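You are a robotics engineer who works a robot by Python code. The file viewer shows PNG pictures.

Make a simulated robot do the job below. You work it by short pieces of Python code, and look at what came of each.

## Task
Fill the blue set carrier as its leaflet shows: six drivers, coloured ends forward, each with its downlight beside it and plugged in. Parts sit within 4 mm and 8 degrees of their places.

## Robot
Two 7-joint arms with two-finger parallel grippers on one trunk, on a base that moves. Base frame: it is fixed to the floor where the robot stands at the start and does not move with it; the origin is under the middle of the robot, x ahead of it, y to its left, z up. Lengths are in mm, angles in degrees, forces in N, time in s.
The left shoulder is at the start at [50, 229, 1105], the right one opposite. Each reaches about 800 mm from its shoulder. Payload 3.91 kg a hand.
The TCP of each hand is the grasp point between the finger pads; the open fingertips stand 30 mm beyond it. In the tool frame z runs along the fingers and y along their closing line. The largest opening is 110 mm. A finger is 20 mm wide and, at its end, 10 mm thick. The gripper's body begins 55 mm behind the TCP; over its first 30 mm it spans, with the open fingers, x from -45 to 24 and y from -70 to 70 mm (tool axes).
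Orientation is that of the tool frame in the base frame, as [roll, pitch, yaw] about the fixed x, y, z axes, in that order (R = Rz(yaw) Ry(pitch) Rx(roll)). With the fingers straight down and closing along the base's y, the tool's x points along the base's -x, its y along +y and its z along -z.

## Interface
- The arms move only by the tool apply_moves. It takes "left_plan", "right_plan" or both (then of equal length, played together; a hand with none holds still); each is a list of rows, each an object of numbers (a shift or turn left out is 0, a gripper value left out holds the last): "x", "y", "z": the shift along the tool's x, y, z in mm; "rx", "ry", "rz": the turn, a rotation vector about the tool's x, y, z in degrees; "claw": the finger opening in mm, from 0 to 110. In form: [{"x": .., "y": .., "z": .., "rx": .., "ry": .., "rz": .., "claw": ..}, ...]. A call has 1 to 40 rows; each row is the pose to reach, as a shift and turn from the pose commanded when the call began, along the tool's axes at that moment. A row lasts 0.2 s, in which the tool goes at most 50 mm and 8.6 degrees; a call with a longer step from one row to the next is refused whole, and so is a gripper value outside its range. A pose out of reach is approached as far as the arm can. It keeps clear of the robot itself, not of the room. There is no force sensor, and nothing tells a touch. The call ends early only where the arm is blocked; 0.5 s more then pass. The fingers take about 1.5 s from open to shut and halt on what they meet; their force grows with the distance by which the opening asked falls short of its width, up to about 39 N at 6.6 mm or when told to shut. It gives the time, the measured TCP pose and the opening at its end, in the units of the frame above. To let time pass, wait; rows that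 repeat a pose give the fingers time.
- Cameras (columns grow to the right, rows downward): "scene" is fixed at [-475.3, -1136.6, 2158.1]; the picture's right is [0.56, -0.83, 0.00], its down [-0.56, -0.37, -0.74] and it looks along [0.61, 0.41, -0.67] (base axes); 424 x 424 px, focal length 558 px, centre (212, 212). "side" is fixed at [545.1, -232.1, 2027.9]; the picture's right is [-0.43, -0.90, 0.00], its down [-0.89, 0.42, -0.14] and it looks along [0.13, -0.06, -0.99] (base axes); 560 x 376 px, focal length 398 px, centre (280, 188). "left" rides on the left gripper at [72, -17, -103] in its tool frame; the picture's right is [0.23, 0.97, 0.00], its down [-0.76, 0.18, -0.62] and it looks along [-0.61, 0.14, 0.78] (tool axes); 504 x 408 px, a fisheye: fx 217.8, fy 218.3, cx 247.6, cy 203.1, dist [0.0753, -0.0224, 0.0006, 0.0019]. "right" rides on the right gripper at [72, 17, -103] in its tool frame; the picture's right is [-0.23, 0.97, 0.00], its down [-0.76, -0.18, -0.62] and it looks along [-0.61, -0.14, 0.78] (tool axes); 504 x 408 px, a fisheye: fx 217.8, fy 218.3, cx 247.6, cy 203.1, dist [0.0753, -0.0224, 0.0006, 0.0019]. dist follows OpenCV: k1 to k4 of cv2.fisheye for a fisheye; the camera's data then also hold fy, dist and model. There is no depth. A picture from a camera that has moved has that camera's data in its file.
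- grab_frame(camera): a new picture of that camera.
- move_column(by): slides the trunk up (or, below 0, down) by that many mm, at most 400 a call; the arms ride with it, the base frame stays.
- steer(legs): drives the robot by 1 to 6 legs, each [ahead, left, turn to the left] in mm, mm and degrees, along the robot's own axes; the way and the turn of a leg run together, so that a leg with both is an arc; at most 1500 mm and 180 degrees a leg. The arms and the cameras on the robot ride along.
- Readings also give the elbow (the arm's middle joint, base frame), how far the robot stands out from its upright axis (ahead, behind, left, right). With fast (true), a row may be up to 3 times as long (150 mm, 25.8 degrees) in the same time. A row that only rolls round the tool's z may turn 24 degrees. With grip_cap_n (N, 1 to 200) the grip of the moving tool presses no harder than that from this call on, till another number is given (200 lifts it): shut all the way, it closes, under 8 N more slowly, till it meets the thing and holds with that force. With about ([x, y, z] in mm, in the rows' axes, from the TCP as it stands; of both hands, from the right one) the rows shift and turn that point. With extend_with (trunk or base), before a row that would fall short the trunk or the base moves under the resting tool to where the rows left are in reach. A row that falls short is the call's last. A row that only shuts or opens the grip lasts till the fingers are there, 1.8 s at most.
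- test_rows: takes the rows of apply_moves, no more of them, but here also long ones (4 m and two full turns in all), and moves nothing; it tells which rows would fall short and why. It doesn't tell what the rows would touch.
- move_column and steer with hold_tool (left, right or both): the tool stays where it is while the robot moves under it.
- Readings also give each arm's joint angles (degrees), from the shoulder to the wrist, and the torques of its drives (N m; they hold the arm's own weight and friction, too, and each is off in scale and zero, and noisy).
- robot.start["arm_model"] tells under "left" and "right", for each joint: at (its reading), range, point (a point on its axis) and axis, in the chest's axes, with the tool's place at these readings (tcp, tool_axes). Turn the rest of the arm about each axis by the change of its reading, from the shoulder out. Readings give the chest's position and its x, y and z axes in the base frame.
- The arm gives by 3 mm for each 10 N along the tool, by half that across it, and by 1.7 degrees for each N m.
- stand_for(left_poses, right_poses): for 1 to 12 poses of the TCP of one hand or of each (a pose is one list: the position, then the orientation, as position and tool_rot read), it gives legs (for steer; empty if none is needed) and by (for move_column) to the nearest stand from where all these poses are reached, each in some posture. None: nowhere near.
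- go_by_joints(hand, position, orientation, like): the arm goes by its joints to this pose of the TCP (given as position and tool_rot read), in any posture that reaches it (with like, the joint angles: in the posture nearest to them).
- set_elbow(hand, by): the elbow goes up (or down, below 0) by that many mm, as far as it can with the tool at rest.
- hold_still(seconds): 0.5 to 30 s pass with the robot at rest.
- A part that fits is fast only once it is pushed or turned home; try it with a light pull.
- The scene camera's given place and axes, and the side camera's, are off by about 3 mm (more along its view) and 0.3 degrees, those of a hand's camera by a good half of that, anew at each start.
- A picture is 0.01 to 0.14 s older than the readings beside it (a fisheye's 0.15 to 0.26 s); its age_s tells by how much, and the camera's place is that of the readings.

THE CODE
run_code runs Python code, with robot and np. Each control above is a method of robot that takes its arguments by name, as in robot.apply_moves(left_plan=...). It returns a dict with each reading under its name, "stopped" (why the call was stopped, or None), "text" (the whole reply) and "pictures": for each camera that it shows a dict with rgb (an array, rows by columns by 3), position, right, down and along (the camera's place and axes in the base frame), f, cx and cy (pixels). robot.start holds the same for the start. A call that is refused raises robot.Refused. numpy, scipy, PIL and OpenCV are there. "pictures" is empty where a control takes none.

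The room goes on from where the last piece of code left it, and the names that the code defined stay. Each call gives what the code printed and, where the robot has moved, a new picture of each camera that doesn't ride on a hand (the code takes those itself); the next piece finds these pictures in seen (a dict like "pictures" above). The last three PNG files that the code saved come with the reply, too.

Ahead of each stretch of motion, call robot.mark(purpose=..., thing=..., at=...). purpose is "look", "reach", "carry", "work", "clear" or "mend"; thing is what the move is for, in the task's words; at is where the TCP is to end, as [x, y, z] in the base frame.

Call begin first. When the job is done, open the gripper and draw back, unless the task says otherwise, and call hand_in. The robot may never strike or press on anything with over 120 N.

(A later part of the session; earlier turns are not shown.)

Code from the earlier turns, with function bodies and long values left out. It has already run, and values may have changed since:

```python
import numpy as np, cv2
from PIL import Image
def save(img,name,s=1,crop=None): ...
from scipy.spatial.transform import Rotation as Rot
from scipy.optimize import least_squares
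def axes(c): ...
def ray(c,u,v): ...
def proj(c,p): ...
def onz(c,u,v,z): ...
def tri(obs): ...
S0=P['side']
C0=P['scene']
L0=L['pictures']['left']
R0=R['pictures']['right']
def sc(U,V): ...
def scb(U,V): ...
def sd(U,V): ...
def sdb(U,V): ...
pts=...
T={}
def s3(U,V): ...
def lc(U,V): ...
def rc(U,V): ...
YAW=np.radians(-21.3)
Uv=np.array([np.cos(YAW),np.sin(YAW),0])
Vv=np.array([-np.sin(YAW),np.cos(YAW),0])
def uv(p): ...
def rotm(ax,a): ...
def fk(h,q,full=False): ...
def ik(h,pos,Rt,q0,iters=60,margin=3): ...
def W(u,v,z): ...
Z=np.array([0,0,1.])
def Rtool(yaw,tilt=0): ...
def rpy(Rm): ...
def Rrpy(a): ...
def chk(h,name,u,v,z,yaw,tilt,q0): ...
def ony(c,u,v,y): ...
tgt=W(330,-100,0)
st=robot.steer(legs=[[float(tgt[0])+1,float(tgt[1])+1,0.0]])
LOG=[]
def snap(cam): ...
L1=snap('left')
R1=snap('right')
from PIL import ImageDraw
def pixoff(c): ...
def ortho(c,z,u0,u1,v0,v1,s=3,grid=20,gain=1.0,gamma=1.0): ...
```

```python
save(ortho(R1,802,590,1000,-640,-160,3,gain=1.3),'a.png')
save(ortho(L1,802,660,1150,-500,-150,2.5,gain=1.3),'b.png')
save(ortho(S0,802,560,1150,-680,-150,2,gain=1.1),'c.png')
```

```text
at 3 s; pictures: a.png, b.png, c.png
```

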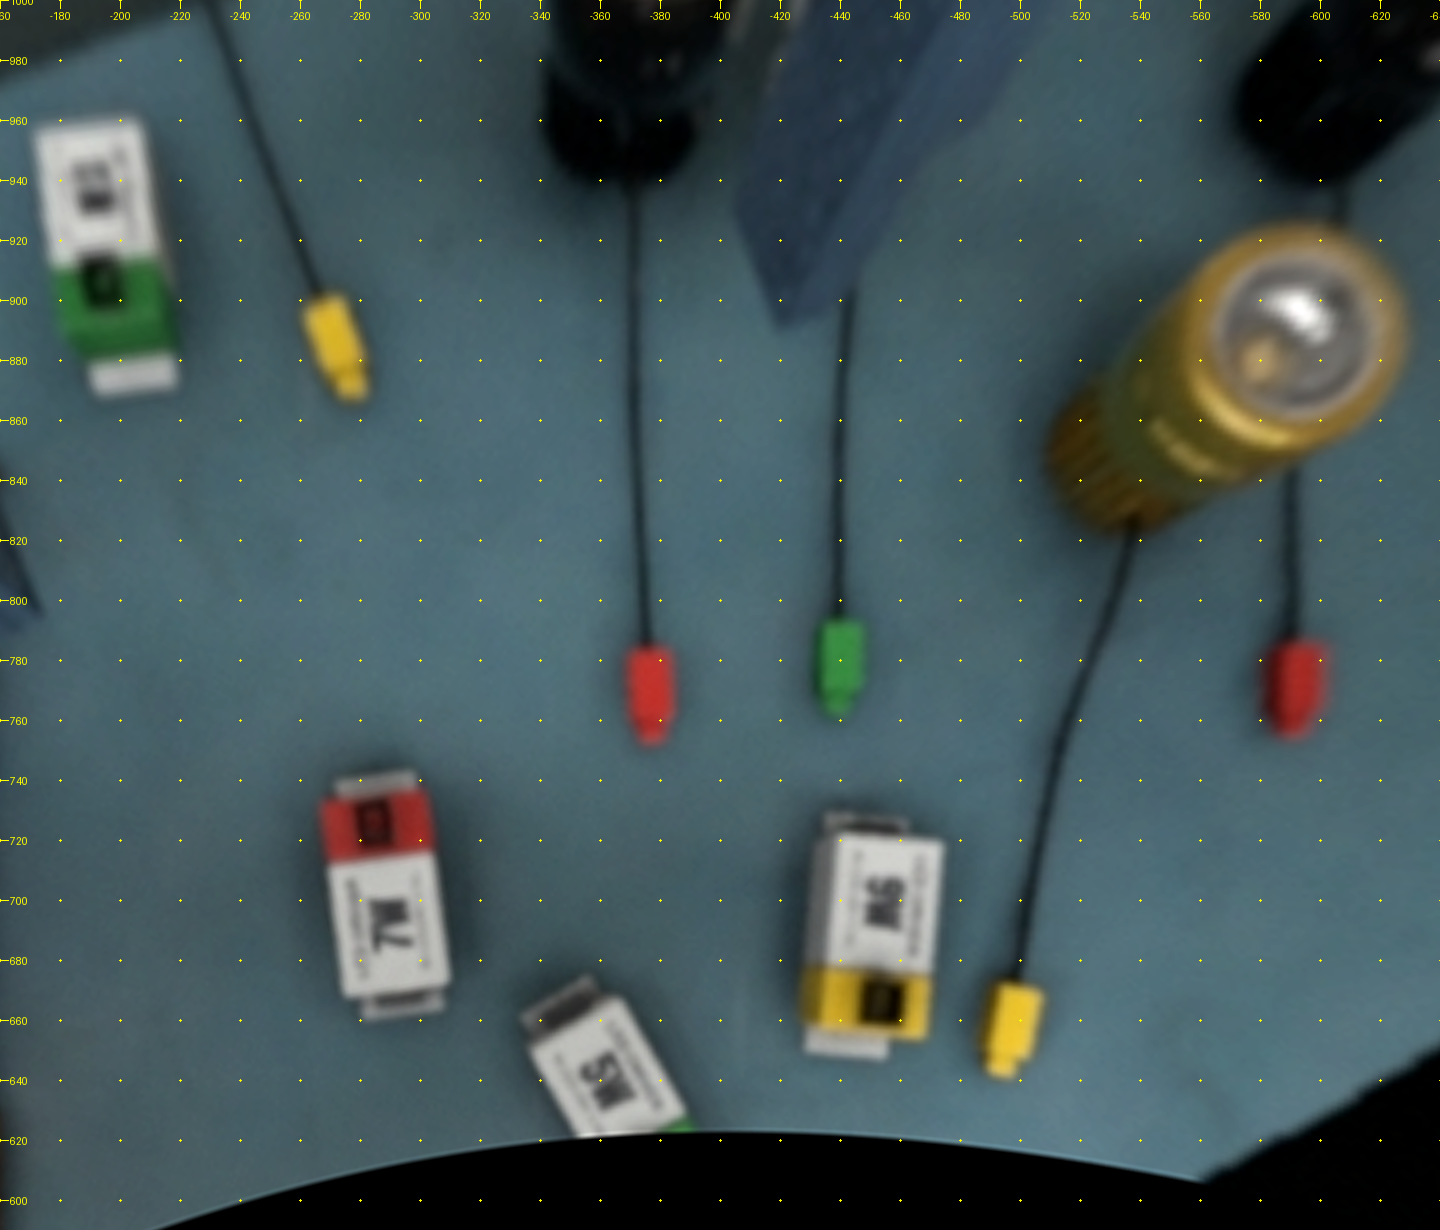

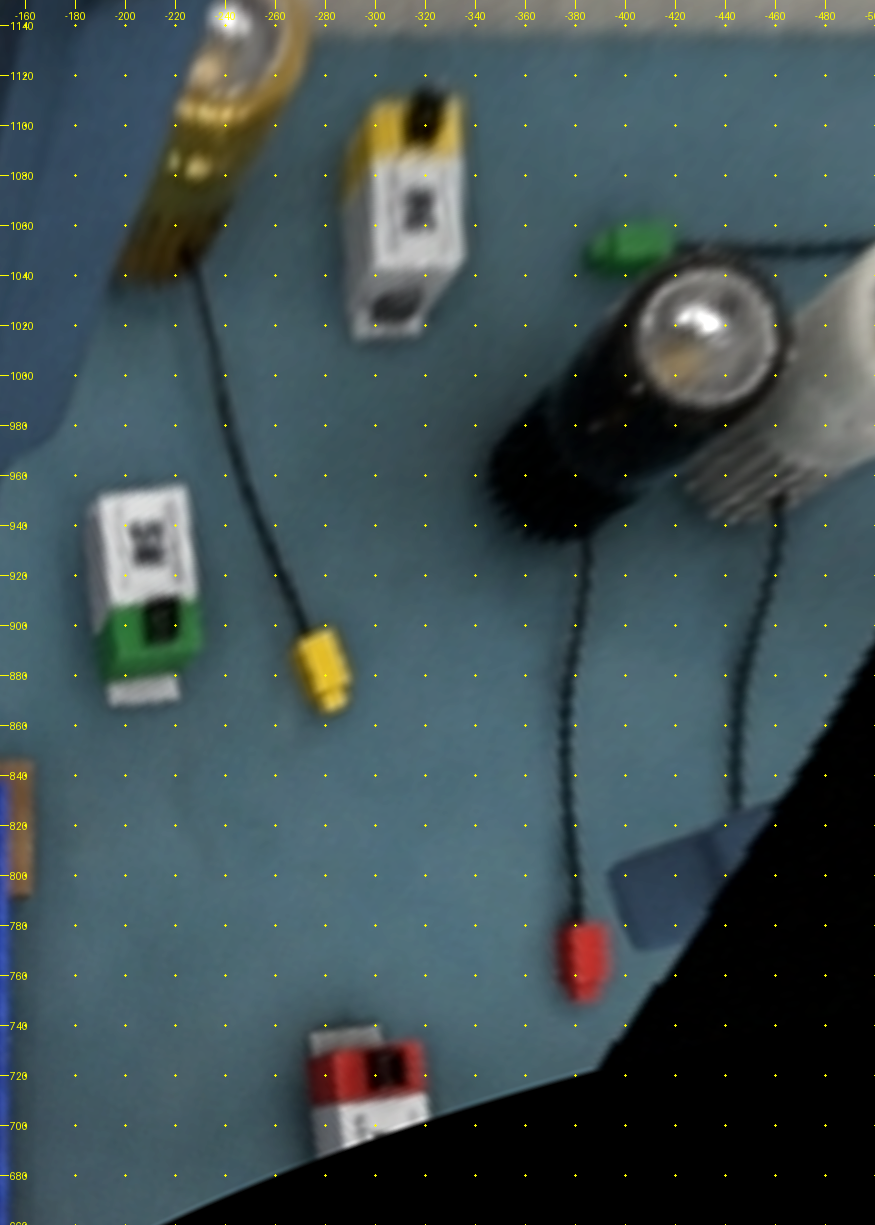

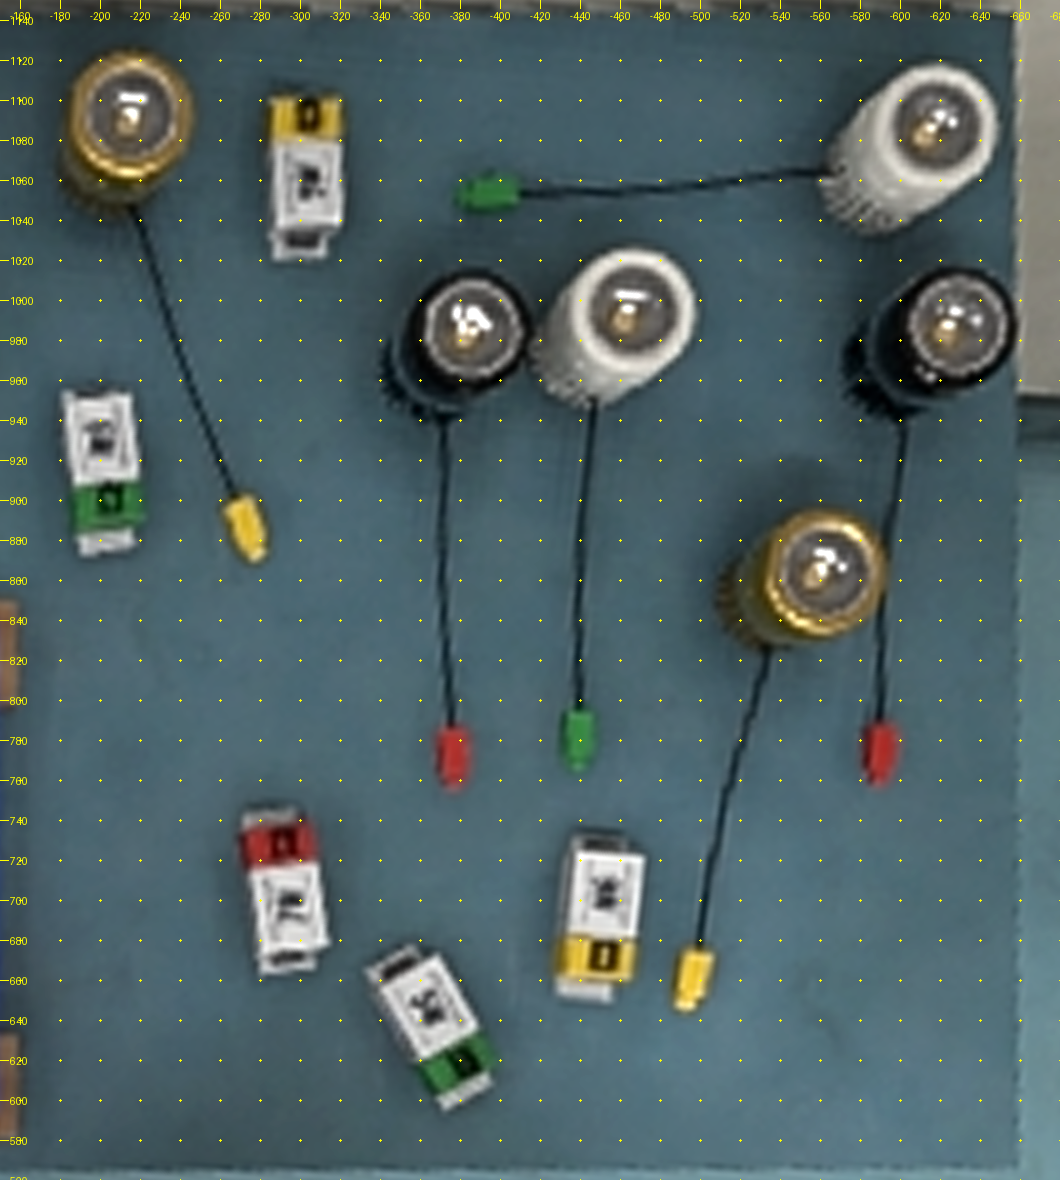

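```python
for c,n in ((S0,'side'),(C0,'scene'),(L0,'left'),(R0,'right')): c['cam']=n
def O(c,z,u,v): 
    p=proj(c,W(u,v,z)); return (c,p[0],p[1])
OBS={k:list(v) for k,v in pts.items() if k[:4] in('plug','gold','blac','whit','sock','ring','car_')}
def add(k,o): OBS.setdefault(k,[]).append(o)
for k,(u,v) in dict(ring_f1=(657.5,228.5),ring_f2=(657.5,93),ring_f3=(657.5,-42),ring_b2=(772.5,94),ring_b3=(773,-42),slot_f1=(657.5,161),slot_f2=(657.5,25.5),slot_f3=(657.5,-109.5),slot_b1=(772.5,161),slot_b2=(772.5,26),slot_b3=(772.5,-109),car_BR=(841.5,-153.5),car_FL=(581,301)).items(): add(k,O(L1,790,u,v))
for k,(u,v) in dict(ring_f2=(660.5,106.5),ring_f3=(661.5,-28),ring_b1=(776,245),ring_b2=(777,107.5),ring_b3=(777,-27.5),slot_f2=(660.5,40.5),slot_f3=(661,-96),car_FR=(582,-122.5)).items(): add(k,O(R1,790,u,v))
for k,(u,v) in dict(ring_f1=(665,223.5),slot_f1=(664,157),slot_f2=(664.5,26),slot_f3=(664,-105.5),slot_b2=(776.5,26),slot_b3=(776.5,-105.5),car_FL=(595,283)).items(): add(k,O(S0,790,u,v))
for k,(u,v) in dict(plugY1=(885,-272.3),plugR1=(768.5,-377),plugG1=(778,-440),plugY2=(657,-497),plugR2=(770.5,-592),sockG1=(906.5,-194),sockR1=(726,-284.7),sockY2=(666,-454),gold2=(890,-593)).items(): add(k,O(R1,802,u,v))
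for k,(u,v) in dict(plugY1=(882.5,-279),plugR1=(765.5,-383.5),sockG1=(902.5,-214.5),sockR1=(723,-304.5),sockY1=(1104,-319.5),black1=(1015,-433.5)).items(): add(k,O(L1,802,u,v))
CAL={n:np.zeros(6) for n in ('side','scene','left','right')}
def corr(c,cal=None):
    x=(cal or CAL)[c['cam']]
    A=axes(c); U_,_,Vt=np.linalg.svd(A); A=U_@Vt
    A2=Rot.from_rotvec(np.radians(x[3:])).as_matrix().T@A
    d=dict(c); d['position']=np.asarray(c['position'])+x[:3]@A; d['right'],d['down'],d['along']=A2; d['raw']=c
    return d
def BA(show=True):
    names=list(OBS); cams=list(CAL)
    p0=np.array([tri([(corr(c),u,v) for c,u,v in OBS[k]])[0] for k in names])
    grp=lambda pre:[i for i,k in enumerate(names) if k.startswith(pre)]
    def res(x):
        cal={n:x[6*i:6*i+6] for i,n in enumerate(cams)}; Pp=x[24:].reshape(-1,3); r=[]; cache={}
        for i,k in enumerate(names):
            for c,u,v in OBS[k]:
                if id(c) not in cache: cache[id(c)]=corr(c,cal)
                r+=list((proj(cache[id(c)],Pp[i])-[u,v])/0.4)
        for n in cams:
            s=[3,3,5,.3,.3,.3] if n in('side','scene') else [1.7,1.7,2.5,.18,.18,.18]
            r+=list(cal[n]/s)
        for pre in (('ring','slot'),('plug',),('sock',),('gold','black','white'),('car_',)):
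            g=grp(pre); zz=Pp[g,2]; r+=list((zz-zz.mean())/0.3)
        return np.array(r)
    s=least_squares(res,np.r_[np.concatenate([CAL[n] for n in cams]),p0.ravel()],loss='soft_l1')
    for i,n in enumerate(cams): CAL[n]=s.x[6*i:6*i+6]
    Pp=s.x[24:].reshape(-1,3)
    for i,k in enumerate(names):
        T[k]=Pp[i]
        if show: print(k,uv(Pp[i]),[ (c['cam'][0:2],list(np.round(proj(corr(c),Pp[i])-[u,v],1))) for c,u,v in OBS[k]] if show>1 else '')
    with np.printoptions(precision=2): print(CAL, 'rms',np.sqrt(np.mean(s.fun**2)))
BA()
```

```text
plugY1 [ 879.9 -272.6  808.9] 
plugR1 [ 765.9 -375.4  808.8] 
plugG1 [ 775.4 -437.1  808.9] 
plugY2 [ 656.9 -493.4  808.9] 
plugR2 [ 768.3 -586.4  808.8] 
gold1 [1058.1 -205.4  872.2] 
black1 [ 956.9 -365.7  872.2] 
white1 [ 966.2 -440.5  872.2] 
gold2 [ 844.6 -531.2  872.2] 
black2 [ 958.1 -593.1  872.2] 
white2 [1052.4 -582.7  872.3] 
sockG1 [ 888.2 -202.3  828. ] 
sockY1 [1075.5 -298.7  828. ] 
sockR1 [ 721.7 -286.6  828. ] 
sockY2 [ 666.5 -442.9  827.9] 
car_FR [ 592.4 -144.   828.2] 
car_BR [ 827.9 -143.6  828.1] 
car_BL [825.8 270.4 828.1] 
ring_b1 [769.3 217.9 808.2] 
ring_b2 [769.9  88.1 808.1] 
ring_b3 [770.3 -41.6 808.2] 
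ring_f2 [659.6  87.  808.1] 
ring_f3 [660.4 -41.6 808.1] 
ring_f1 [659.7 216.5 808.1] 
slot_f1 [659.5 151.8 808.1] 
slot_f2 [659.7  22.9 808.2] 
slot_f3 [ 660.1 -106.2  808.1] 
slot_b1 [769.4 152.1 808.1] 
slot_b2 [769.4  23.2 808.1] 
slot_b3 [ 769.5 -105.5  808.1] 
car_FL [591.1 269.1 828.1] 
{'side': array([-0.02,  0.79,  6.23, -0.17,  0.12,  0.01]), 'scene': array([-2.13, -0.59, -2.61,  0.29, -0.13,  0.05]), 'left': array([-0.8 ,  0.66,  2.32, -0.01,  0.14,  0.01]), 'right': array([-0.16, -0.2 , -1.72,  0.02,  0.17, -0.04])} rms 0.40080042209352873
at 3 s; pictures: none, as the robot has not moved
```

```python
def tile(ims,cols):
    h=max(i.shape[0] for i in ims); w=max(i.shape[1] for i in ims)
    rows=int(np.ceil(len(ims)/cols)); out=np.zeros((rows*(h+4),cols*(w+4),3),np.uint8)
    for k,i in enumerate(ims):
        r,c=divmod(k,cols); out[r*(h+4):r*(h+4)+i.shape[0],c*(w+4):c*(w+4)+i.shape[1]]=i
    return out
def patch(c,z,u,v,r=55,s=4,grid=10,**k): return ortho(corr(c),z,u-r,u+r,v-r,v+r,s,grid,**k)
save(tile([patch(S0,822,u,v) for u,v in [(655,415),(698,-289),(912,-200),(1052,-298),(690,-445),(632,-362)]],3),'a.png')
save(tile([patch(L1,822,655,415,gain=1.3),patch(R1,822,698,-289,gain=1.2),patch(R1,822,912,-200,gain=1.2),patch(L1,822,1052,-298,gain=1.3),patch(R1,822,690,-445,gain=1.2),patch(L1,822,912,-200,gain=1.2)],3),'b.png')
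```

```text
at 3 s; pictures: a.png, b.png
```

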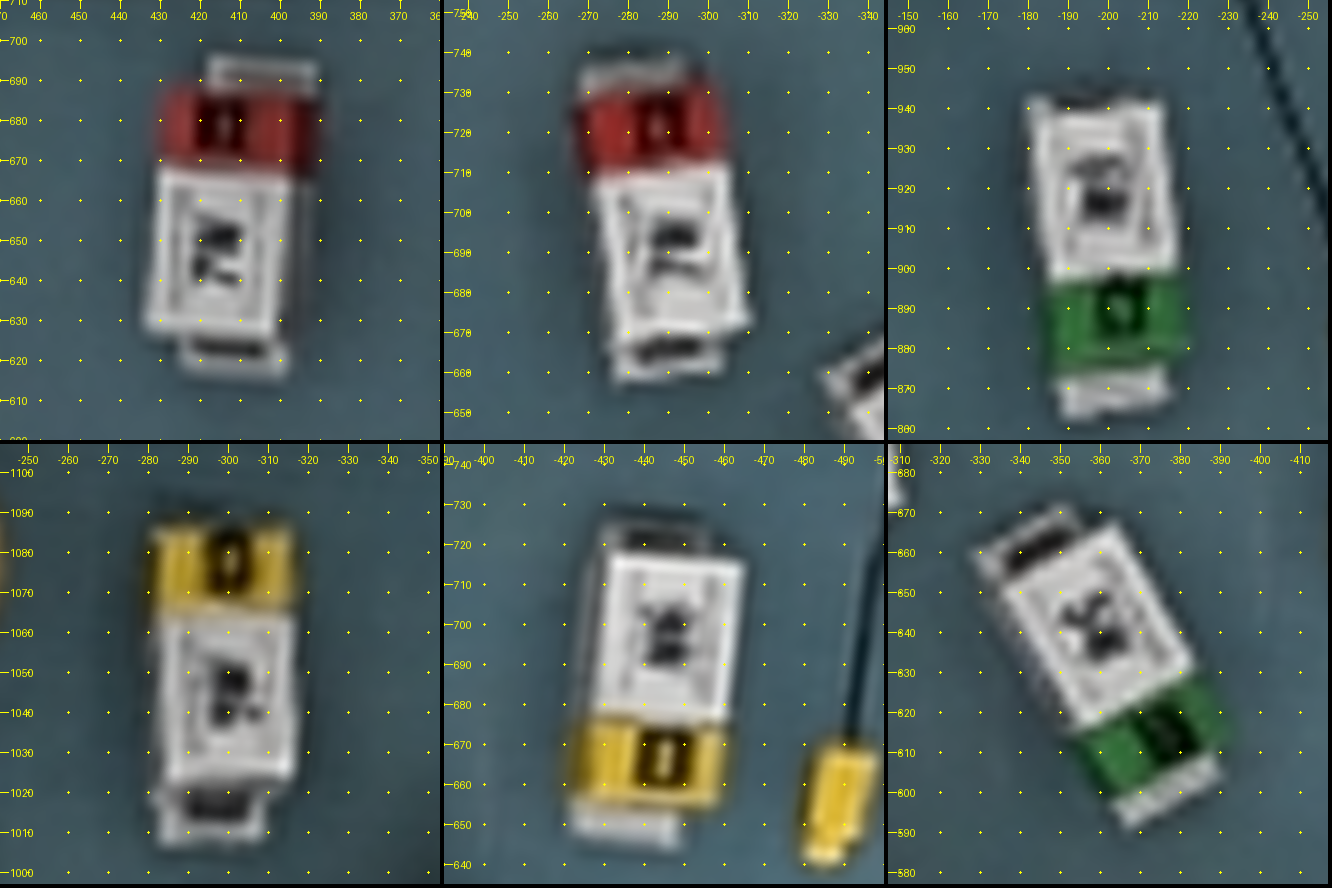

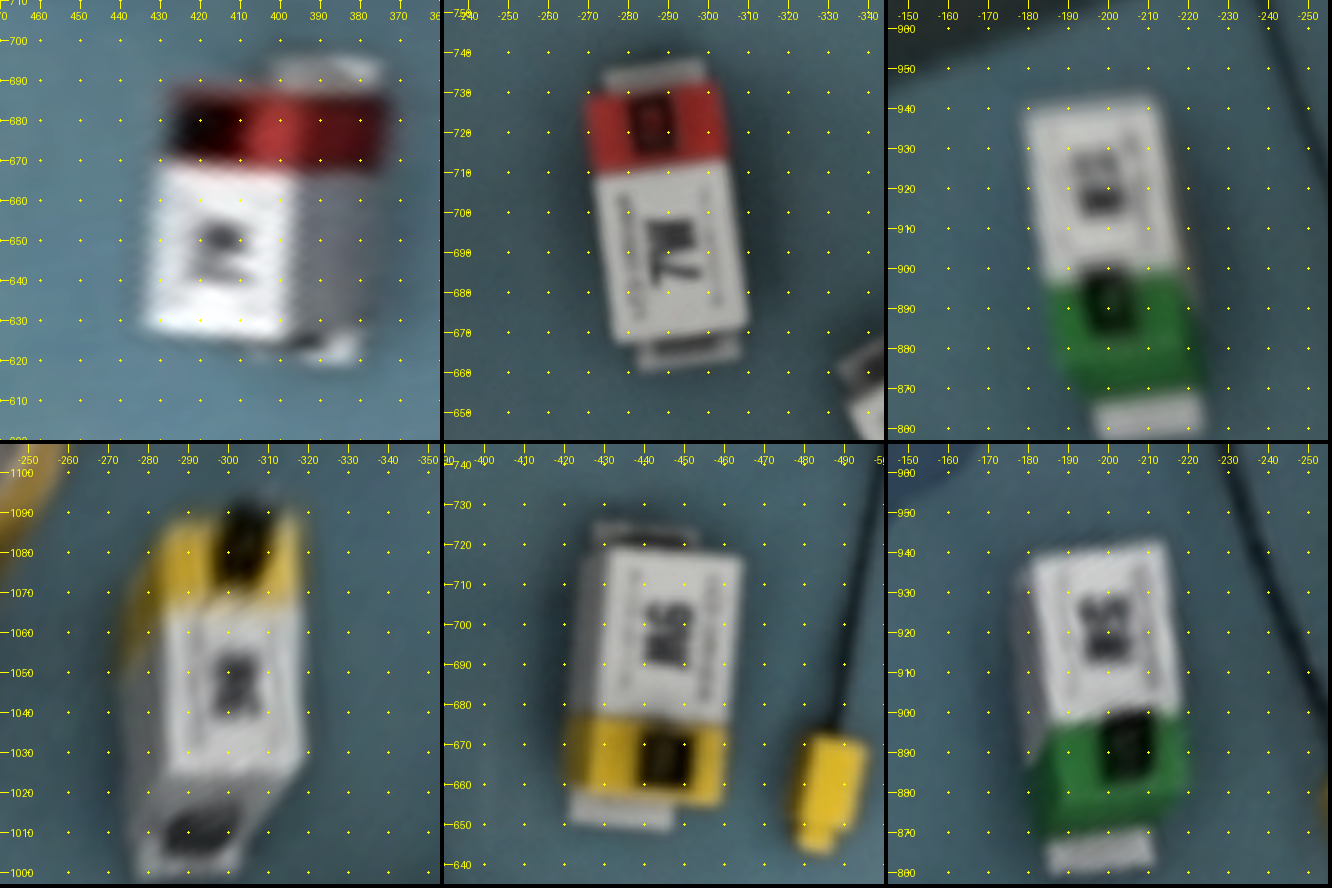

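```python
def RT(s): return Rtool(s[3],s[4])@rotm([1,0,0],np.radians(s[5]))
def PT(s): return W(*s[:3])
def state_of(pos,rot,near=0):
    Rm=Rrpy(rot); B=np.array([[-1,0,0],[0,1,0],[0,0,-1.]])
    M=rotm(Z,-YAW)@Rm@B            # Rz(yaw) Ry(-tilt) Rx(-roll)
    y,p,r=Rot.from_matrix(M).as_euler('ZYX',degrees=True)
    y+=360*np.round((near-y)/360)
    return np.r_[uv(pos),y,-p,-r]
ST=st
def meas(h): return state_of(ST[h+'_position'],ST[h+'_tool_rot'],CMD[h][3] if h in CMD else 0)
CMD={}
for h in('left','right'): CMD[h]=np.r_[meas(h),110.]
print(CMD)
def mkpath(h,keys,vmax=45.,wmax=8.0,sm=3):
    """keys: list of dicts with any of u,v,z,yaw,tilt,roll,claw, and optionally sp (mm/row) or n (rows). Smoothed over sm rows."""
    idx=dict(u=0,v=1,z=2,yaw=3,tilt=4,roll=5,claw=6)
    K=[CMD[h].copy()]; D=[]
    for k in keys:
        s=K[-1].copy()
        for a,b in k.items():
            if a in idx: s[idx[a]]=b
        d=s-K[-1]
        n=max(np.linalg.norm(d[:3])/k.get('sp',vmax),np.linalg.norm(d[3:6])/wmax,k.get('n',0),1e-3)
        K.append(s); D.append(n)
    K=np.array(K); t=np.r_[0,np.cumsum(D)]
    N=int(np.ceil(t[-1]+sm-1-1e-6)); N=max(N,1)
    w=max(sm-1,1e-3); t=t*(N-(sm-1))/t[-1]
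    out=[]
    for i in range(1,N+1):
        tt=i-np.linspace(0,w,21)
        out.append([np.interp(tt,t,K[:,j]).mean() for j in range(7)])
    out=np.array(out); out[-1]=K[-1]
    return out
def rows(h,path):
    p0=PT(CMD[h]); R0_=RT(CMD[h]); out=[]
    for s in path:
        d=R0_.T@(PT(s)-p0); r=Rot.from_matrix(R0_.T@RT(s)).as_rotvec(degrees=True)
        out.append(dict(x=float(d[0]),y=float(d[1]),z=float(d[2]),rx=float(r[0]),ry=float(r[1]),rz=float(r[2]),claw=float(np.clip(s[6],0,110))))
    return out
def plans(left=None,right=None):
    ps={h:p for h,p in(('left',left),('right',right)) if p is not None}
    n=max(len(p) for p in ps.values())
    ps={h:np.vstack([p]+[p[-1:]]*(n-len(p))) for h,p in ps.items()}
    return ps,{h+'_plan':rows(h,p) for h,p in ps.items()}
def test(left=None,right=None):
    ps,kw=plans(left,right); t=robot.test_rows(**kw)['text']; print('test',len(list(ps.values())[0]),'rows:',t); return t.strip()=='every row is in reach'
def report(hs=('left','right')):
    for h in hs:
        print(h,'meas',meas(h),'err',meas(h)-CMD[h][:6],'w',ST[h+'_width'],'q',np.round(ST[h+'_joint angles']).astype(int),'elbow',uv(ST[h+'_elbow']).round())
HIST=[]
def go(left=None,right=None,check=True,**kw2):
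    global ST
    ps,kw=plans(left,right)
    if check:
        t=robot.test_rows(**kw)['text']
        if t.strip()!='every row is in reach': print('NOT MOVED:',t); raise RuntimeError('test failed')
    ST=robot.apply_moves(**kw,**kw2); HIST.append(ST)
    for h,p in ps.items(): CMD[h]=p[-1].copy()
    print('t',ST['time'],'stopped:',ST['stopped']); report(ps)
    if ST['stopped']: print(ST['text']); raise RuntimeError('stopped')
def mark(purpose,thing,s): robot.mark(purpose=purpose,thing=thing,at=[float(x) for x in PT(s)])
pl=mkpath('left',[dict(u=657,v=405,z=930,yaw=170,tilt=0,roll=0,claw=62),dict(v=415,z=885,yaw=176.7,claw=60)])
pr=mkpath('right',[dict(u=700.4,v=-289.7,z=885,yaw=7,tilt=0,roll=0,claw=60,sp=25)])
print(pl); print(len(pr)); test(pl,pr)
```

```text
{'left': array([ 737.9,  -18.8, 1104.2,   21.2,   -0.1,    0. ,  110. ]), 'right': array([ 760.8, -301.6, 1015.7,   21.3,   -0. ,    0.1,  110. ])}
[[ 736.8  -13.  1101.8   23.3   -0.1    0.   109.3]
 [ 733.7    3.5 1095.    29.    -0.1    0.   107.5]
 [ 729.4   25.9 1085.8   36.9   -0.1    0.   104.9]
 [ 725.1   48.2 1076.6   44.7   -0.1    0.   102.4]
 [ 720.9   70.6 1067.4   52.6   -0.1    0.    99.9]
 [ 716.6   93.  1058.3   60.4   -0.1    0.    97.3]
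 [ 712.3  115.3 1049.1   68.3   -0.1    0.    94.8]
 [ 708.1  137.7 1039.9   76.1   -0.1    0.    92.3]
 [ 703.8  160.  1030.7   84.    -0.1    0.    89.7]
 [ 699.5  182.4 1021.5   91.8   -0.1    0.    87.2]
 [ 695.2  204.8 1012.3   99.7   -0.     0.    84.7]
 [ 691.   227.1 1003.1  107.5   -0.     0.    82.1]
 [ 686.7  249.5  993.9  115.4   -0.     0.    79.6]
 [ 682.4  271.8  984.7  123.2   -0.     0.    77.1]
 [ 678.2  294.2  975.5  131.1   -0.     0.    74.5]
 [ 673.9  316.6  966.4  138.9   -0.     0.    72. ]
 [ 669.6  338.9  957.2  146.8   -0.     0.    69.5]
 [ 665.4  361.3  948.   154.6   -0.     0.    67. ]
 [ 661.1  383.6  938.7  162.5   -0.     0.    64.4]
 [ 658.   402.3  919.9  169.9   -0.     0.    62.1]
 [ 657.   412.5  896.3  175.     0.     0.    60.5]
 [ 657.   415.   885.   176.7    0.     0.    60. ]]
8
test 22 rows: every row is in reach
at 3 s; pictures: scene, side
```

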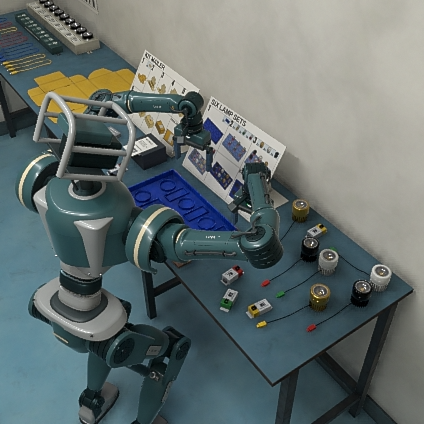

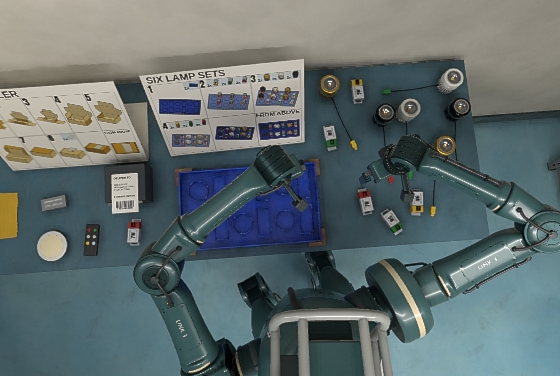

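```python
pr=mkpath('right',[dict(u=700.4,v=-289.7,z=885,yaw=7,tilt=0,roll=0,claw=60,n=20)])
mark('reach','red drivers',pl[-1])
go(pl,pr)
L2=snap('left'); R2=snap('right')
save(np.hstack([L2['rgb'][:300,100:420],R2['rgb'][:300,100:420]]),'a.png',2.4)
save(tile([patch(L2,822,657,415,s=6,gain=1.2),patch(R2,822,700,-290,s=6,gain=1.2)],2),'b.png')
```

```text
t 7.6 stopped: None
left meas [660.4 415.6 884.9 176.6  -0.   -0.2] err [ 3.4  0.6 -0.1 -0.1 -0.  -0.2] w 60.3 q [ 101   58 -112   89  -84   78    5] elbow [ 366.  439. 1135.]
right meas [ 701.8 -290.3  883.3    6.7   -0.2    0. ] err [ 1.4 -0.6 -1.7 -0.3 -0.2  0. ] w 60.2 q [-15 105   1 140  88 -70  67] elbow [ 606. -553. 1178.]
at 8 s; pictures: scene, side, a.png, b.png
```

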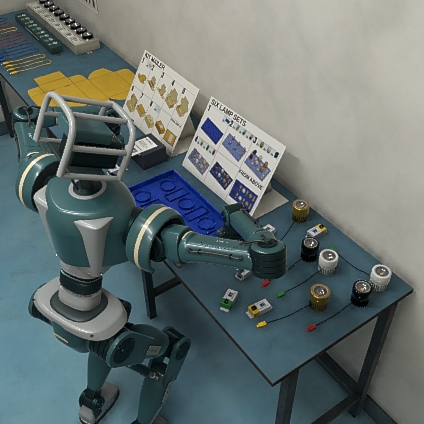

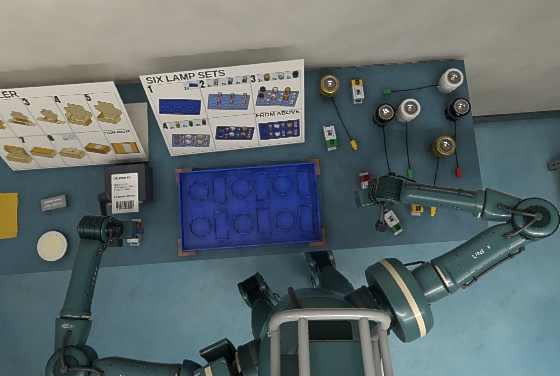

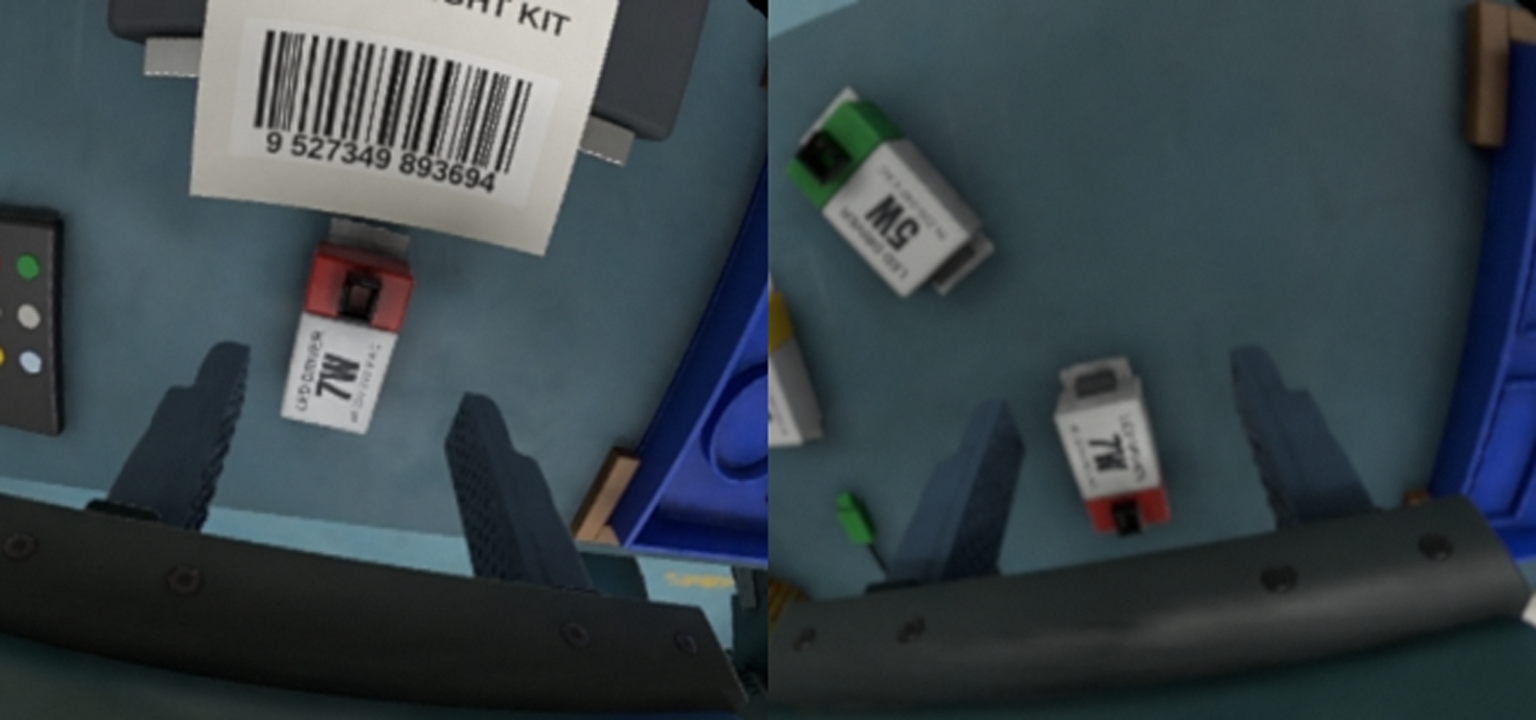

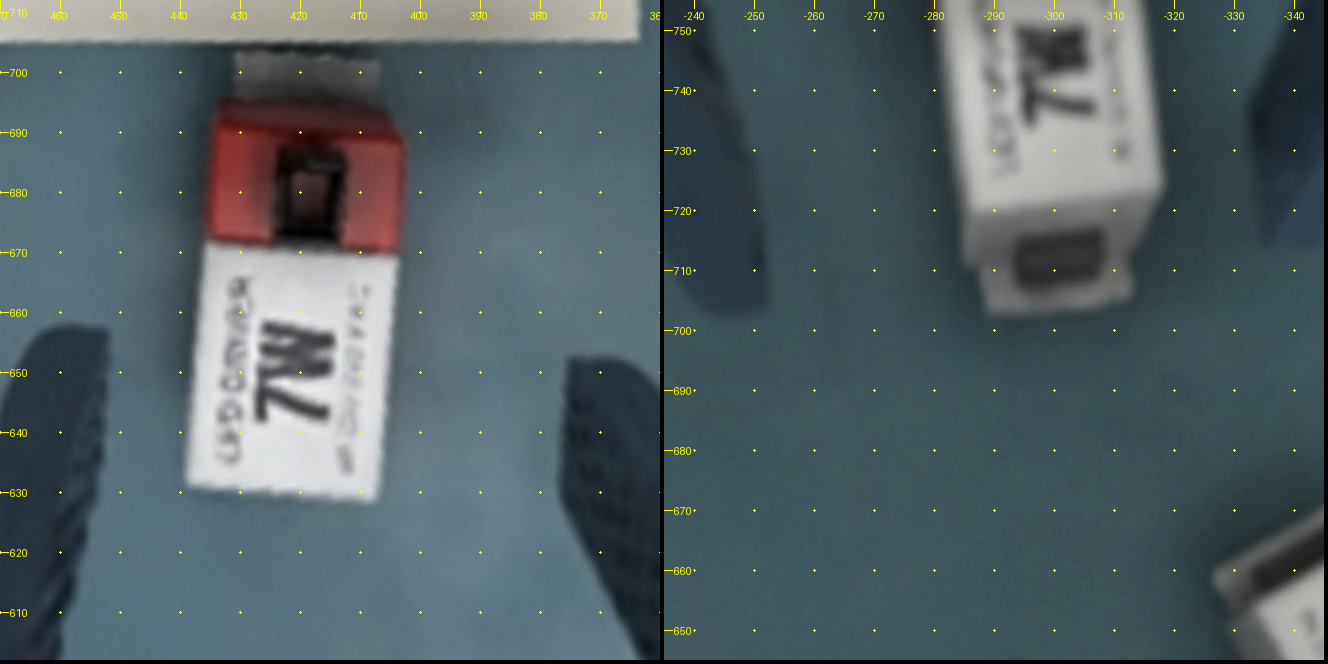

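```python
print(ST['text'])
S2=snap('side'); C2=snap('scene'); R2b=snap('right')
save(np.hstack([ortho(corr(S0),815,560,1150,-680,-150,1.4),ortho(corr(S2),815,560,1150,-680,-150,1.4)]),'a.png')
save(np.hstack([C0['rgb'][190:350,200:400],C2['rgb'][190:350,200:400]]),'b.png',4)
save(tile([patch(R2b,822,750,-295,s=6,gain=1.2),ortho(corr(L2),807,590,830,180,320,3,10,gain=1.5),ortho(corr(R2b),807,590,830,-170,-60,3,10,gain=1.5)],3),'c.png')
```

```text
time: 7.6
left_position: [766.2, 147.3, 884.9]
left_tool_rot: [179.8, 0.0, -24.7]
left_width: 60.3
left_joint angles: [101.3, 58.4, -111.7, 89.4, -83.6, 78.1, 4.7]
left_joint torques: [12.49, -0.5, 6.75, -1.68, -0.15, 0.06, -0.16]
left_elbow: [500.2, 276.5, 1135.4]
right_position: [548.4, -525.4, 883.3]
right_tool_rot: [-180.0, -0.2, 165.4]
right_width: 60.2
right_joint angles: [-14.6, 104.8, 0.9, 140.3, 88.5, -70.1, 67.0]
right_joint torques: [5.26, 7.91, 4.2, -0.32, 0.01, -0.09, 0.02]
right_elbow: [363.7, -735.7, 1178.1]
left joints allow a turn about the tool's z of: [170.0, -170.0]
right joints allow a turn about the tool's z of: [100.0, -230.0]
trunk travel left (down, up): [-325.0, 178.0]
robot x, y, heading: [275.3, -209.8, -0.3]
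stands out: [590.0, 295.0, 550.0, 599.0]
chest position: [273.8, -207.9, 1106.0]
chest axes: [[1.0, -0.0014, 0.0], [0.0014, 1.0, 0.0], [0.0, 0.0, 1.0]]
at 8 s; pictures: a.png, b.png, c.png
```

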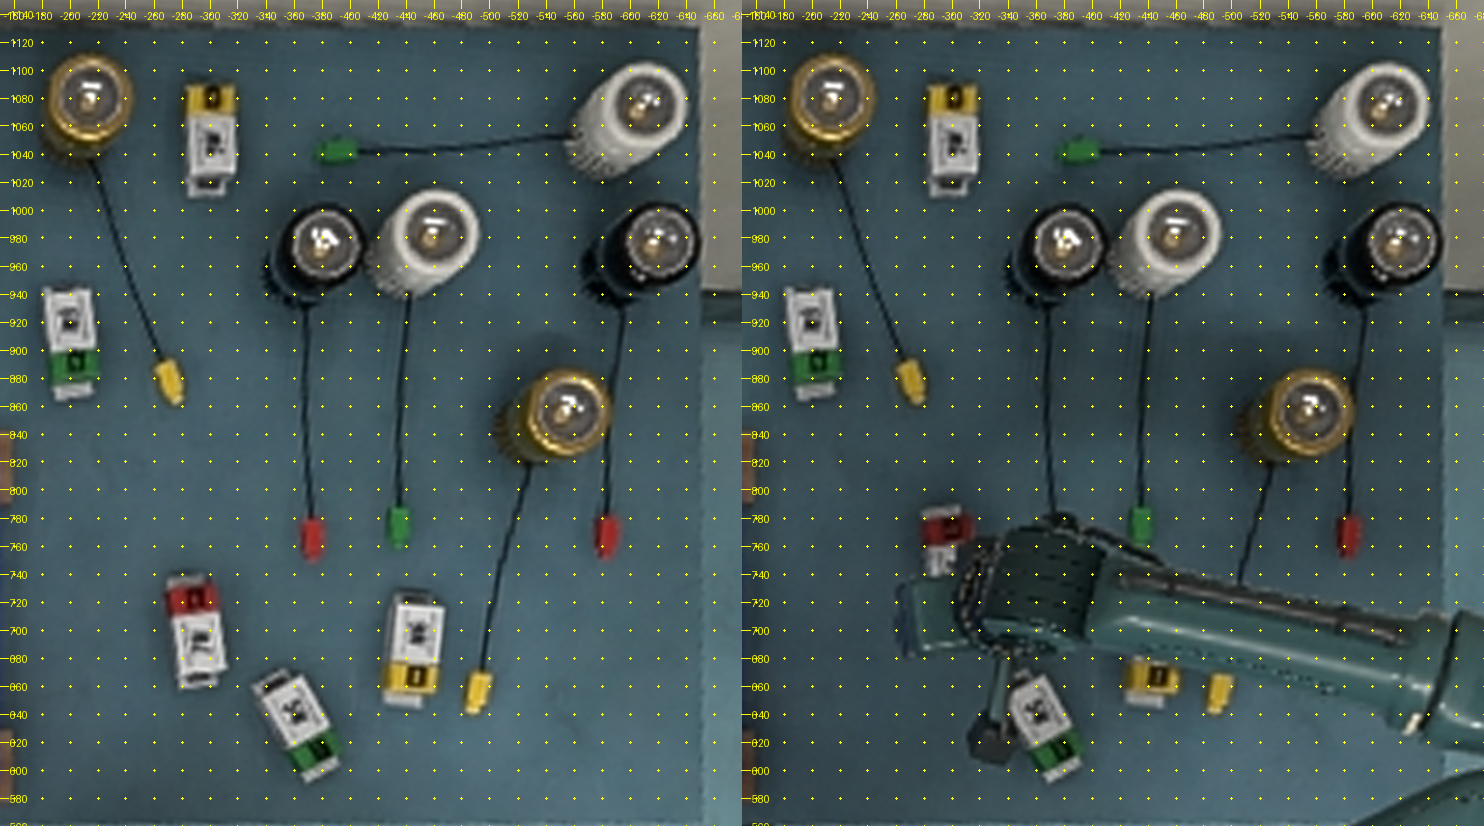

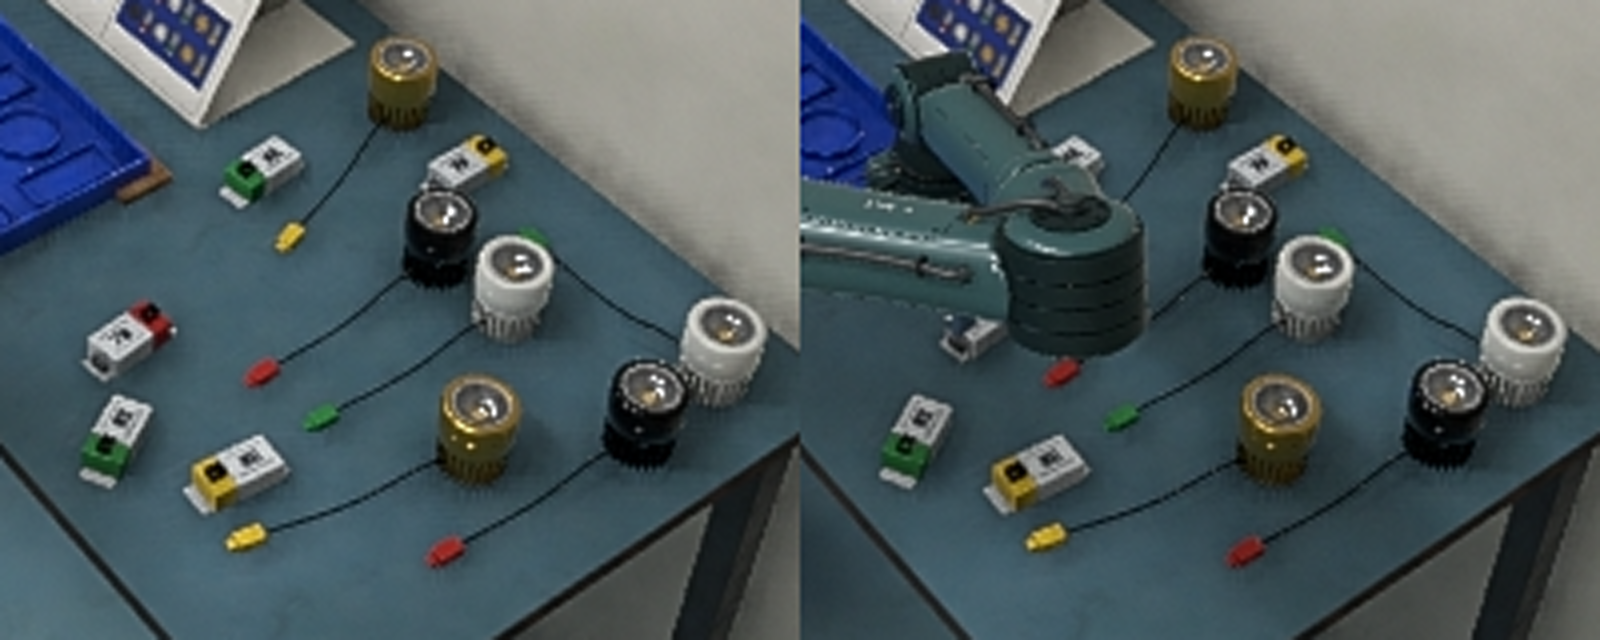

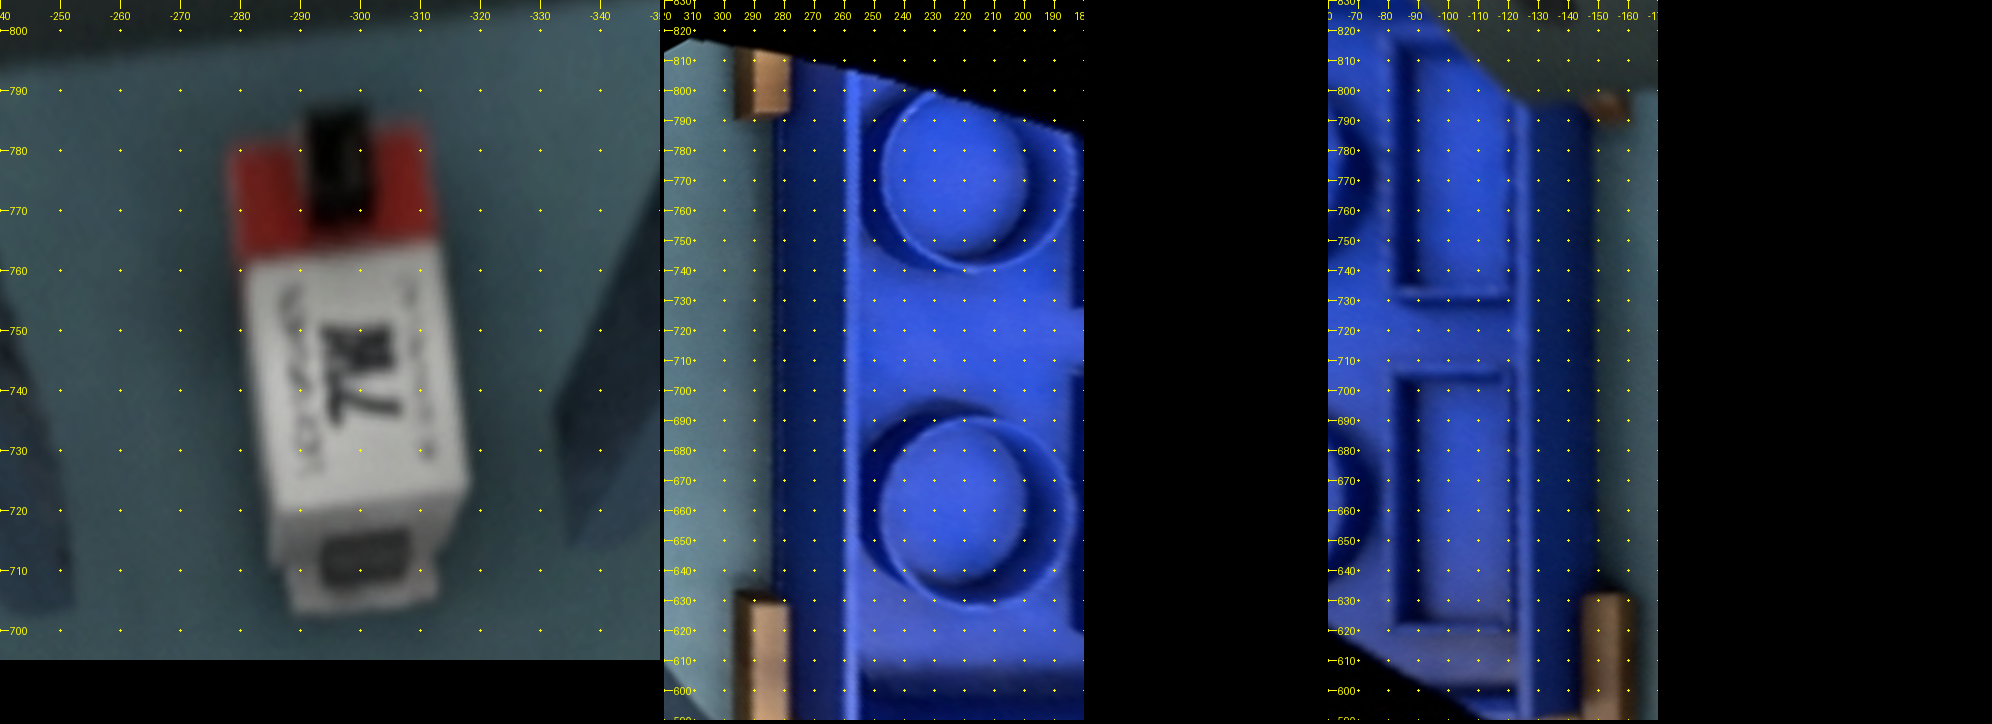

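```python
def OC(c,z,u,v):
    p=proj(corr(c),W(u,v,z)); return (c,p[0],p[1])
for k,o in dict(
 drvR2a=[OC(L2,822,631,439),OC(S0,822,628,433.5),OC(L1,822,628.5,434)],
 drvR2b=[OC(L2,822,628.7,407.3),OC(S0,822,626,401.3),OC(L1,822,626,399)],
 drvR2c=[OC(L2,822,672,435.7),OC(S0,822,668.5,430.5),OC(L1,822,670,430)],
 drvR2d=[OC(L2,822,669.8,403.6),OC(S0,822,666.5,398),OC(L1,822,667.5,395.5)],
 drvR1a=[OC(R1,822,667.5,-276.8),OC(S0,822,668,-277)],
 drvR1b=[OC(R1,822,672,-310),OC(S0,822,672.5,-310)],
 drvY2a=[OC(R1,822,719.3,-431.3),OC(S0,822,717.7,-431.5)],
 drvY2b=[OC(R1,822,716.8,-464.5),OC(S0,822,715.5,-465)],
 drvG1a=[OC(R1,822,940.3,-178.7),OC(L1,822,939,-181.5),OC(S0,822,939.5,-181.5)],
 drvG1b=[OC(R1,822,943.5,-212),OC(L1,822,943,-214.3),OC(S0,822,942,-213.5)]).items(): OBS[k]=o
add('ring_f1',OC(L2,807,659.7,215.3)); add('ring_b1',OC(L2,807,772,215))
save(tile([patch(R2,822,640,-365,s=6,gain=1.4),ortho(corr(R2),809,600,830,-160,-40,4,10,gain=1.8),ortho(corr(L1),809,600,830,-160,-40,4,10,gain=1.6)],3),'a.png')
save(tile([patch(L2,828,680,418,r=16,s=24,grid=2,gain=2.0),L2['rgb'][95:165,215:285].repeat(11,0).repeat(11,1)],2),'b.png')
```

```text
at 8 s; pictures: a.png, b.png
```

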